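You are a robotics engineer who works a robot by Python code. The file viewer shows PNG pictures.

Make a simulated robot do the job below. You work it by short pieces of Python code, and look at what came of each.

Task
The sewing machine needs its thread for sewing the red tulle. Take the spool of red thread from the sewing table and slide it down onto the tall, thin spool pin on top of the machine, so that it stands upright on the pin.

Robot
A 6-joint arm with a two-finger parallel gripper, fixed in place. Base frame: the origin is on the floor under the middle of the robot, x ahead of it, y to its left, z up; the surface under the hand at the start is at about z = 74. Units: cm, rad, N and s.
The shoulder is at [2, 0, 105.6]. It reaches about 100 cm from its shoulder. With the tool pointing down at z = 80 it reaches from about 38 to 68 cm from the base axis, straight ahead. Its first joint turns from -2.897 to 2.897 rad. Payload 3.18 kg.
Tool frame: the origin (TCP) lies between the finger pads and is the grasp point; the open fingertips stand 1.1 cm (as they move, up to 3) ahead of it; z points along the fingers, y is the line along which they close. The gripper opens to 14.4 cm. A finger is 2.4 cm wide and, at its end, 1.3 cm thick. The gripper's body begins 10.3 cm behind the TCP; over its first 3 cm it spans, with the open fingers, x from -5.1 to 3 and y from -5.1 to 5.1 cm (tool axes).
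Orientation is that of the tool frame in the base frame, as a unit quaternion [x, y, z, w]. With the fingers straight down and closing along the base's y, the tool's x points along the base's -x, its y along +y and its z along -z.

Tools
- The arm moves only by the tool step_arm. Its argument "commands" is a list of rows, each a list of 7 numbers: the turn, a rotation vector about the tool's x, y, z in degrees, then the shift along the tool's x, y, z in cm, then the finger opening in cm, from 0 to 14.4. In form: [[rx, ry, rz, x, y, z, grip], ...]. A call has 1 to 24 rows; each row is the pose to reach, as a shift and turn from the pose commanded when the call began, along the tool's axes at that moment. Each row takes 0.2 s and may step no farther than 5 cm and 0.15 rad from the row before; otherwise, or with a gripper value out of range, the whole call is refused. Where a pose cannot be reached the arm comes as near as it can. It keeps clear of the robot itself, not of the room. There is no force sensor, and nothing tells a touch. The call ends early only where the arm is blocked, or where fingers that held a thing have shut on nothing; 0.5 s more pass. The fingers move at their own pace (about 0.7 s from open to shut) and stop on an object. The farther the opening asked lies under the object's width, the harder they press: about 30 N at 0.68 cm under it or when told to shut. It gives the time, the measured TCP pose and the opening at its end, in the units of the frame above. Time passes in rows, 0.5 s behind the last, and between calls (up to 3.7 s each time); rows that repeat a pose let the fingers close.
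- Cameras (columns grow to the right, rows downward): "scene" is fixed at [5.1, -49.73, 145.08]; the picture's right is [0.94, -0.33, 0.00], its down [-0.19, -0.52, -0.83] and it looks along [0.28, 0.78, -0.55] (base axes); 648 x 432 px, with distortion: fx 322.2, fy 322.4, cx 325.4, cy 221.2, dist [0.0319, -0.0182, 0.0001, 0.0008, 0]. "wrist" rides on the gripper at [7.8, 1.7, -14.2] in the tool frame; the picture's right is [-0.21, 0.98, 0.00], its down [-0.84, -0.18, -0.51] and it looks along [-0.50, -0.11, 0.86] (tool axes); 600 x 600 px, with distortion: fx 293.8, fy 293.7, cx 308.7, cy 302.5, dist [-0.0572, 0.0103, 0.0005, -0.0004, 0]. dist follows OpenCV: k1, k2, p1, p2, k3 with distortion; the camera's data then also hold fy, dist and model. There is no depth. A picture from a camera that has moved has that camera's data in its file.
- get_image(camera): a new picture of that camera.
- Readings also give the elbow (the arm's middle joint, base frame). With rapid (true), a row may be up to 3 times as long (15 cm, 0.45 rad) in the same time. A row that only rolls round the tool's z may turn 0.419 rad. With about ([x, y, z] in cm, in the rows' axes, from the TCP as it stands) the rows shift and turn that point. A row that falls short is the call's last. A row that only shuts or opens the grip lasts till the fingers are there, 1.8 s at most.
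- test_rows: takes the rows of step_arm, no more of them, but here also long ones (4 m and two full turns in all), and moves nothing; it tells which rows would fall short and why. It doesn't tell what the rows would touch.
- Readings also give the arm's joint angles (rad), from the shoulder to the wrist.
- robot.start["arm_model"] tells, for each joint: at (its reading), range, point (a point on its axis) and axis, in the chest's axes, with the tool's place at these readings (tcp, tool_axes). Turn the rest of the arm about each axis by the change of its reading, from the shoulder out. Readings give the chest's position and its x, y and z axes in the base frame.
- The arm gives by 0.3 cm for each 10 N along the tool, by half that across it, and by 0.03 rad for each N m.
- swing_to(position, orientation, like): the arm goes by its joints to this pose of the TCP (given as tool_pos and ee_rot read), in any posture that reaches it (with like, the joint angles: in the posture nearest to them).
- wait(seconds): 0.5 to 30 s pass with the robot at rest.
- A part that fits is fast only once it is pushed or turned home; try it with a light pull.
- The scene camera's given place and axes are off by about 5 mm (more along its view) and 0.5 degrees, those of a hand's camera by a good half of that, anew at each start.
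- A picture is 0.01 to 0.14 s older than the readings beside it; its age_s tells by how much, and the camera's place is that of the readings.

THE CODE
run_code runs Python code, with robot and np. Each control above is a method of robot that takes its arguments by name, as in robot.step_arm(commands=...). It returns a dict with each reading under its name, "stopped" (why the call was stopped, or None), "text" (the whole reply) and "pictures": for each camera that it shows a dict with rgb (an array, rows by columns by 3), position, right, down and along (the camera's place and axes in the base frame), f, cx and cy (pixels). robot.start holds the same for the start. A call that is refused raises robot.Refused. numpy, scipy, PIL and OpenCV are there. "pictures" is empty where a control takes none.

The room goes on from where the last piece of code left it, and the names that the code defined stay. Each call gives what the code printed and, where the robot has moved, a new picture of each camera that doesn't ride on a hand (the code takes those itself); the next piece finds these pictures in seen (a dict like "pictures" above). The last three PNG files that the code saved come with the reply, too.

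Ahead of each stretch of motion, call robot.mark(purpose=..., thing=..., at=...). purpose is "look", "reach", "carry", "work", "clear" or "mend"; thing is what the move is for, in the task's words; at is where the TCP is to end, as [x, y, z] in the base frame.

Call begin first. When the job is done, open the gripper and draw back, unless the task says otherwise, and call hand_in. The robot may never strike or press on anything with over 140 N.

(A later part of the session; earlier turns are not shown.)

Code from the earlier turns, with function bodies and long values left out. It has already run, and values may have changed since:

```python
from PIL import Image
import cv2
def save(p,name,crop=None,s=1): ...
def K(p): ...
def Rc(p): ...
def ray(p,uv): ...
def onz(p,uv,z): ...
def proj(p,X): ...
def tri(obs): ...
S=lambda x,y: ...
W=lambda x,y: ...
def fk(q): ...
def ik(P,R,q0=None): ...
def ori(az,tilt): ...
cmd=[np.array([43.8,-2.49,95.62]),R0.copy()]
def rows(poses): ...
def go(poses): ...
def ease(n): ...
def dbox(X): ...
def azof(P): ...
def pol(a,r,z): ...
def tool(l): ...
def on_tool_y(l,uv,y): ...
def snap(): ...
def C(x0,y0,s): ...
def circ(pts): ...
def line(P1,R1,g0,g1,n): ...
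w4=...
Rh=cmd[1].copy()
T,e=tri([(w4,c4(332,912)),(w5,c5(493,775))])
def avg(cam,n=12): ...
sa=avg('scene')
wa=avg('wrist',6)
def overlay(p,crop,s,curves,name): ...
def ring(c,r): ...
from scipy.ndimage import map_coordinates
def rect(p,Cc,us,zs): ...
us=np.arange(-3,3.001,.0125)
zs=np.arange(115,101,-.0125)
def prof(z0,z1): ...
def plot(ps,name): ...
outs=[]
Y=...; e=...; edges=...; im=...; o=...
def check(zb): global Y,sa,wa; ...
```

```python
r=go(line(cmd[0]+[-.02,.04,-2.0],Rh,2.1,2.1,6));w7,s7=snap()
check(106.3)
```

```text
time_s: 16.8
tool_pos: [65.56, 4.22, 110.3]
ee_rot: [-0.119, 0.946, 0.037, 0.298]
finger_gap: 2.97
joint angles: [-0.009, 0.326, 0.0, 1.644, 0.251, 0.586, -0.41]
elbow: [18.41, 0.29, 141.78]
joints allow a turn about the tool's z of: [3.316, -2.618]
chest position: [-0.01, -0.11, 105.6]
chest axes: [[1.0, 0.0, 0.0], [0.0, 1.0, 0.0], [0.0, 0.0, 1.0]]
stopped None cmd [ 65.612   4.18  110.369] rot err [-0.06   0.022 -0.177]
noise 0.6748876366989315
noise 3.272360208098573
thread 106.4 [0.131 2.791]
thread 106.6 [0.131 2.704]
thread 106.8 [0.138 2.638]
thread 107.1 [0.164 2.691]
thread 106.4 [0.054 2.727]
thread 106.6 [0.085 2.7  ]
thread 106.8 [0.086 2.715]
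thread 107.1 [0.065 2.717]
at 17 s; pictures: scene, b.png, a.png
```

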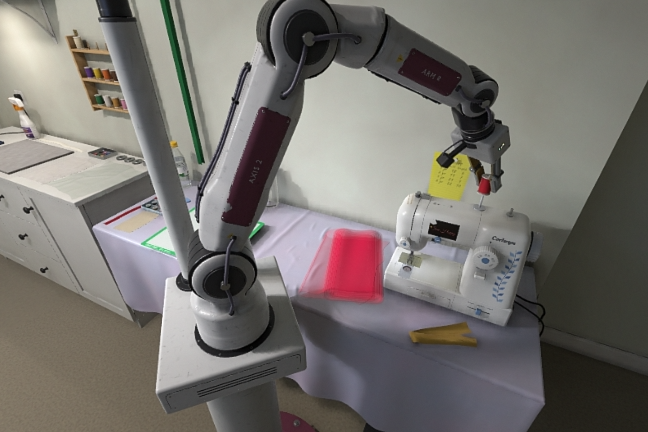

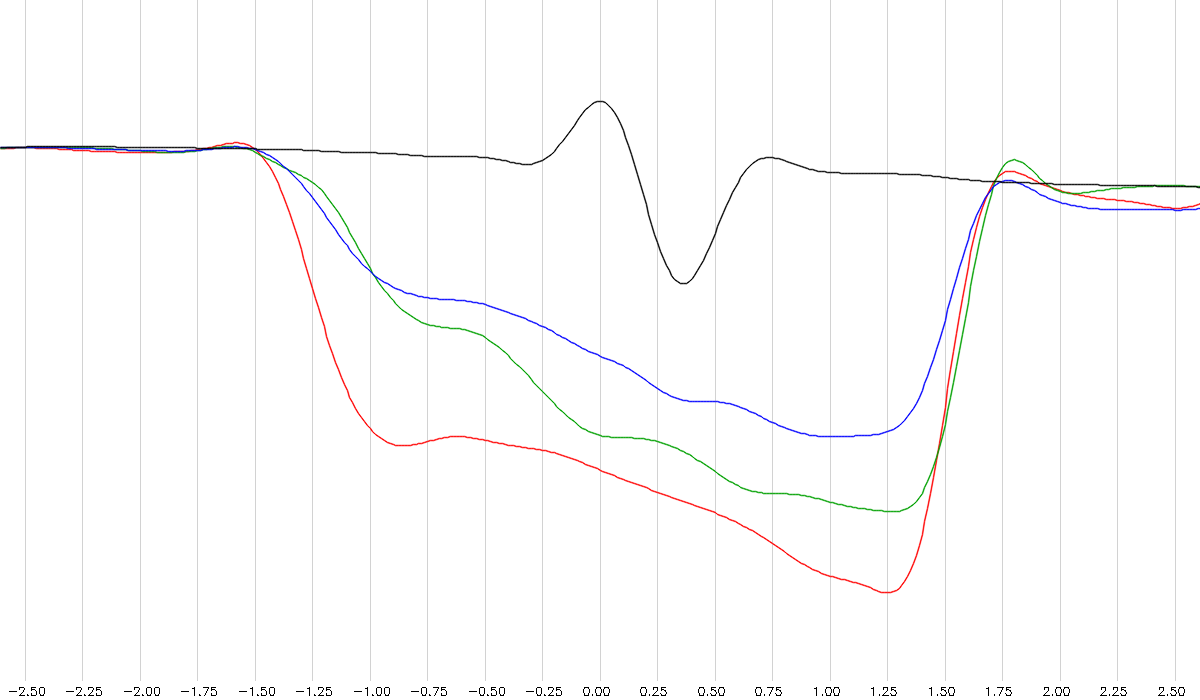

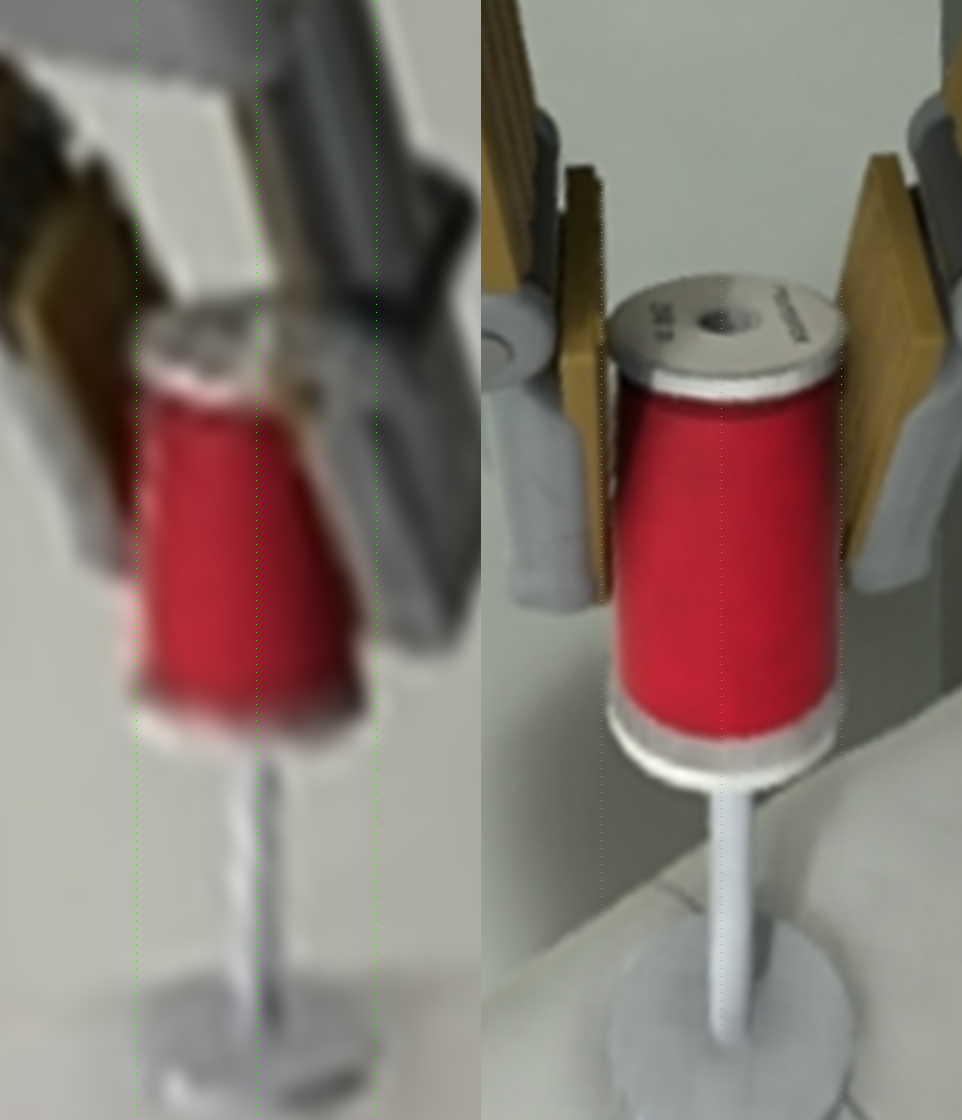

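```python
r=go(line(cmd[0]+[0.01,-.05,-4.05],Rh,2.1,2.1,8));w8,s8=snap()
check(102.3);save(w8,'b.png',(240,200,380,340),7)
```

```text
time_s: 18.7
tool_pos: [65.54, 4.17, 106.33]
ee_rot: [-0.12, 0.946, 0.038, 0.298]
finger_gap: 2.97
joint angles: [-0.007, 0.36, 0.0, 1.717, 0.302, 0.483, -0.471]
elbow: [19.53, 0.24, 141.34]
joints allow a turn about the tool's z of: [3.491, -2.443]
chest position: [-0.01, -0.11, 105.6]
chest axes: [[1.0, 0.0, 0.0], [0.0, 1.0, 0.0], [0.0, 0.0, 1.0]]
stopped None cmd [ 65.622   4.13  106.319] rot err [ 0.014  0.032 -0.034]
noise 0.6748272017991441
noise 5.82660913988525
thread 102.4 [0.232 2.726]
thread 102.6 [0.212 2.742]
thread 102.8 [0.225 2.723]
thread 103.1 [0.207 2.69 ]
thread 102.4 [-0.024  2.697]
thread 102.6 [-0.059  2.748]
thread 102.8 [-0.075  2.756]
thread 103.1 [-0.113  2.668]
at 19 s; pictures: scene, a.png, b.png
```

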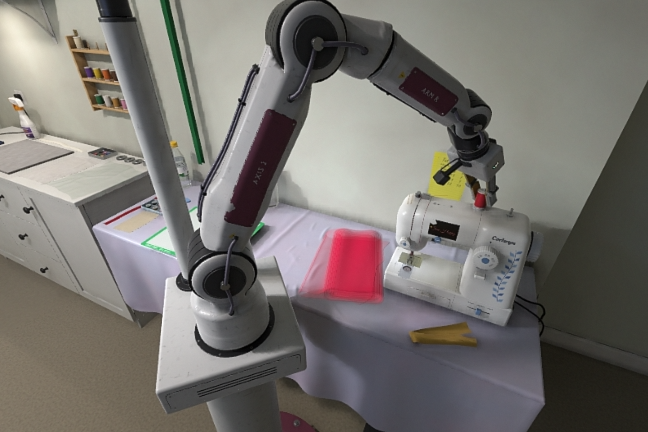

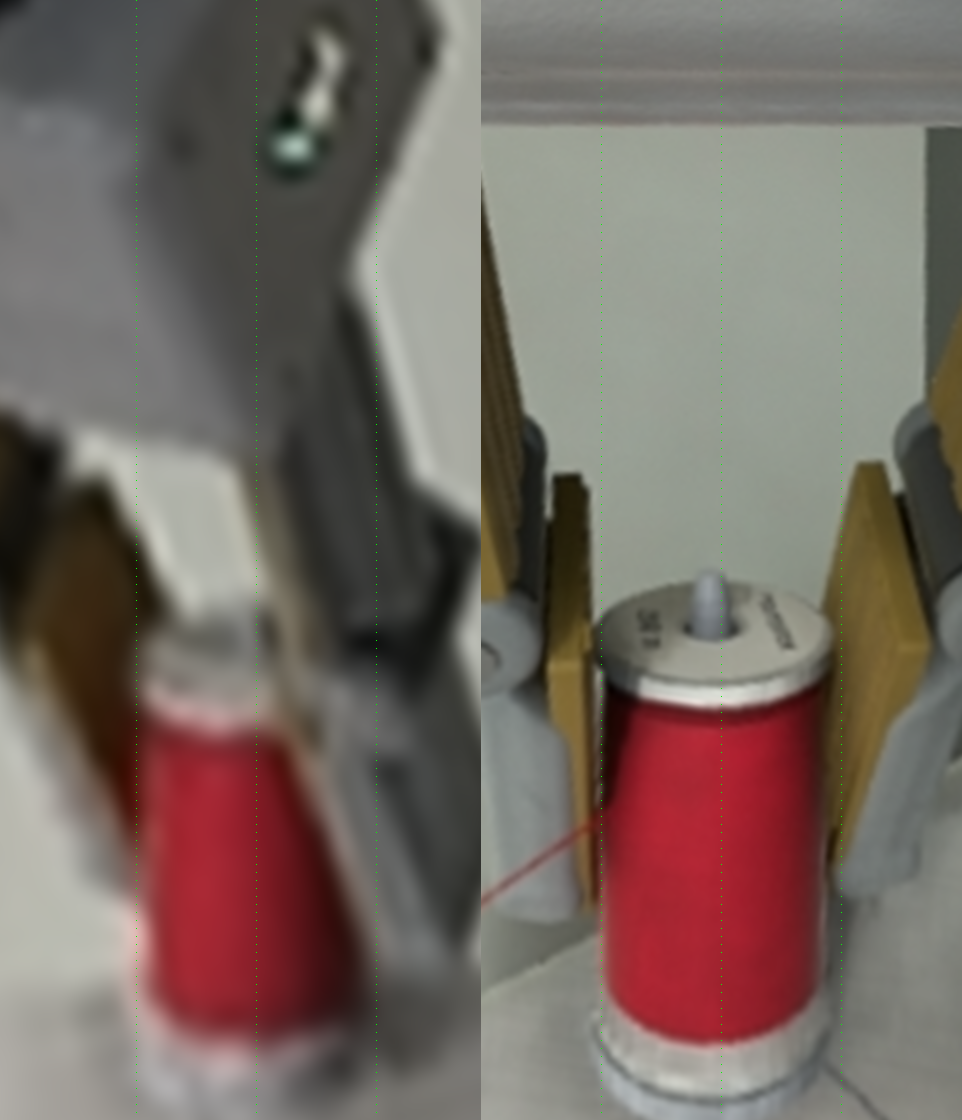

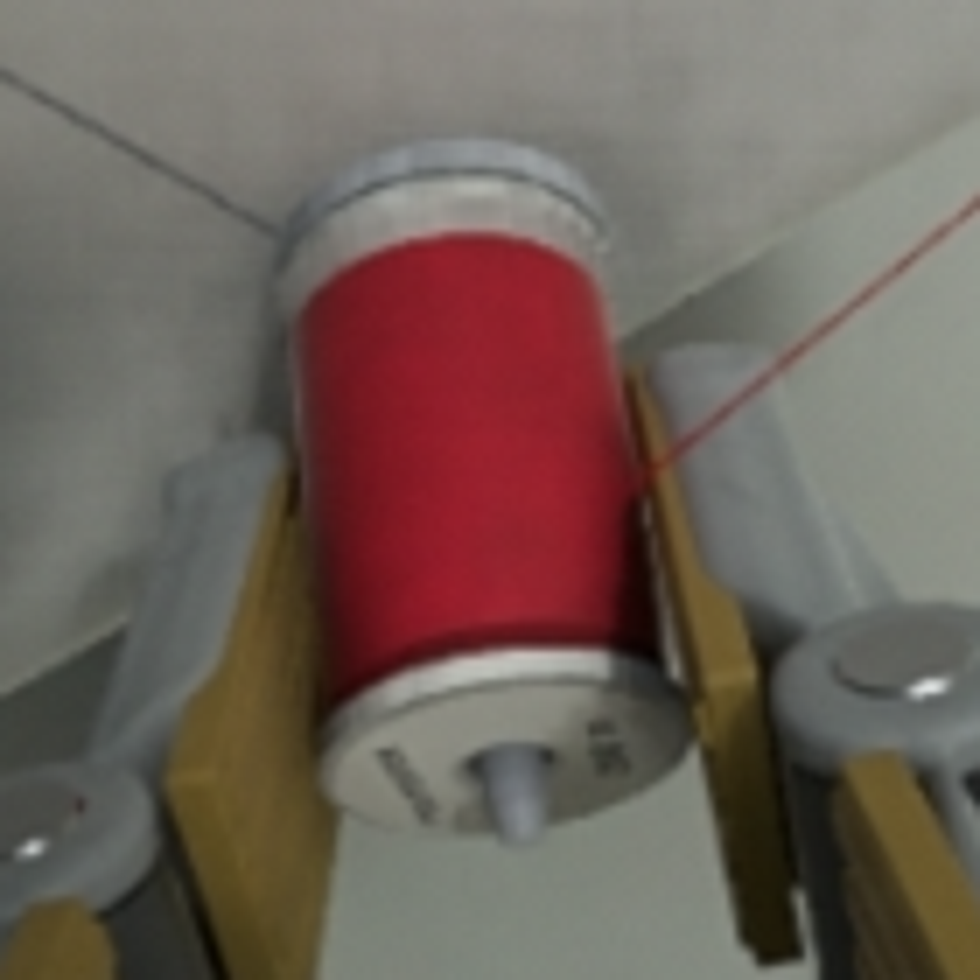

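```python
Pe=cmd[0]-Rh[:,2]*13
path=[(cmd[0].copy(),Rh,3.8),(cmd[0].copy(),Rh,5.5)]+line(Pe,Rh,5.5,8,8)
t=robot.test_rows(commands=rows(path))['text'];print(t)
if 'every row' in t:
    robot.mark(purpose='clear',thing='spool of red thread',at=Pe.tolist())
    r=go(path);w9,s9=snap();save(w9,'a.png',None,1.7);save(s9,'b.png',(290,140,570,360),4)
```

```text
every row is in reach
time_s: 21.8
tool_pos: [58.51, 2.26, 117.1]
ee_rot: [-0.119, 0.946, 0.039, 0.3]
finger_gap: 7.93
joint angles: [0.038, 0.113, 0.0, 1.733, 0.255, 0.719, -0.433]
elbow: [9.85, -0.33, 144.15]
joints allow a turn about the tool's z of: [3.316, -2.443]
chest position: [-0.01, -0.11, 105.6]
chest axes: [[1.0, 0.0, 0.0], [0.0, 1.0, 0.0], [0.0, 0.0, 1.0]]
stopped None cmd [ 58.403   2.263 116.968] rot err [ 0.184 -0.167 -0.117]
at 22 s; pictures: scene, a.png, b.png
```

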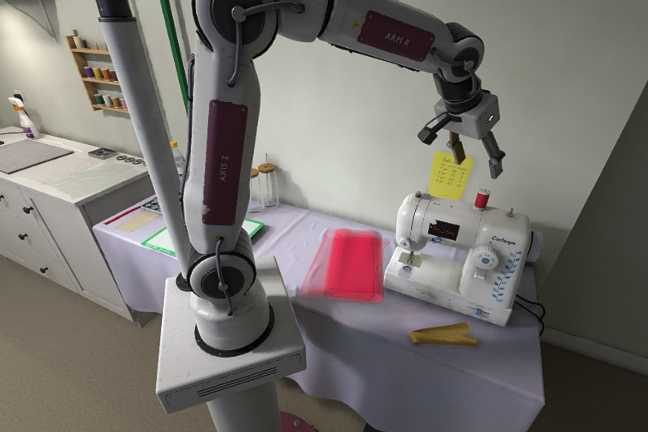

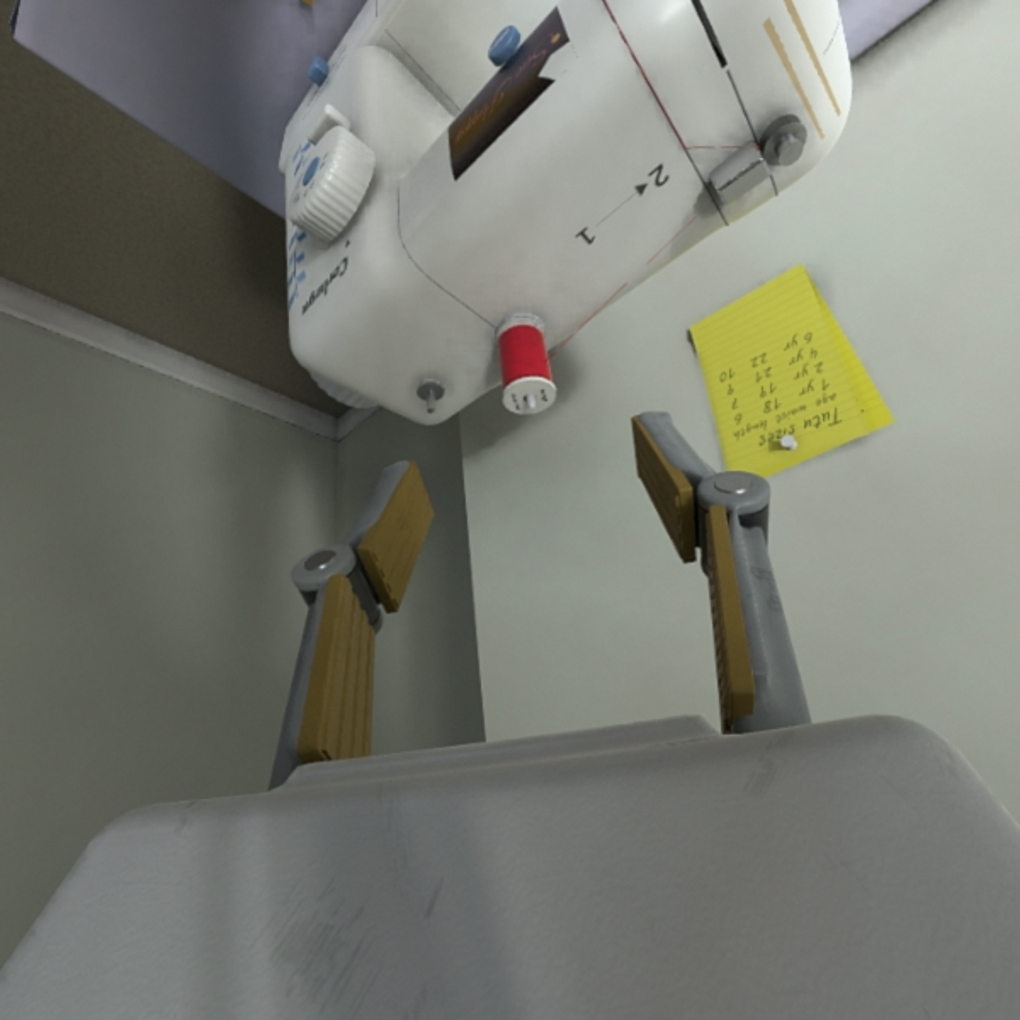

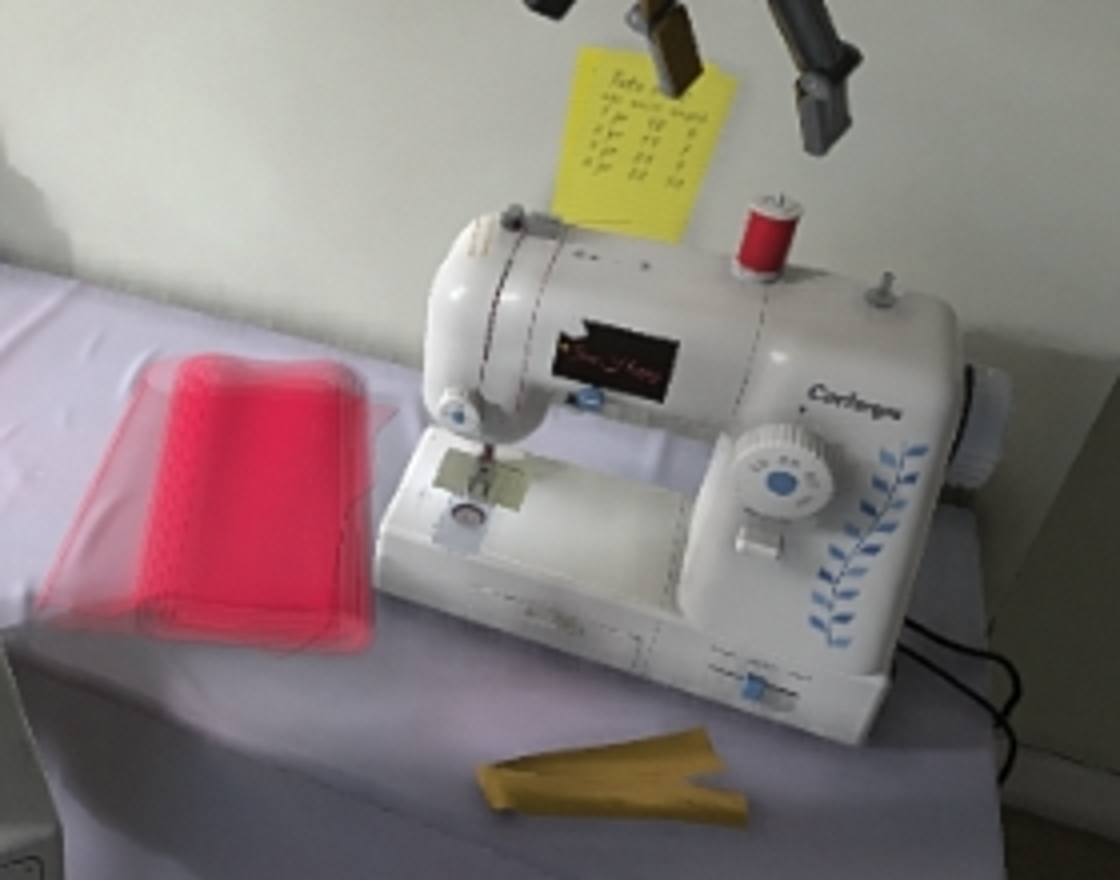

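Request:
hand_in()

```text
Handed in.
```

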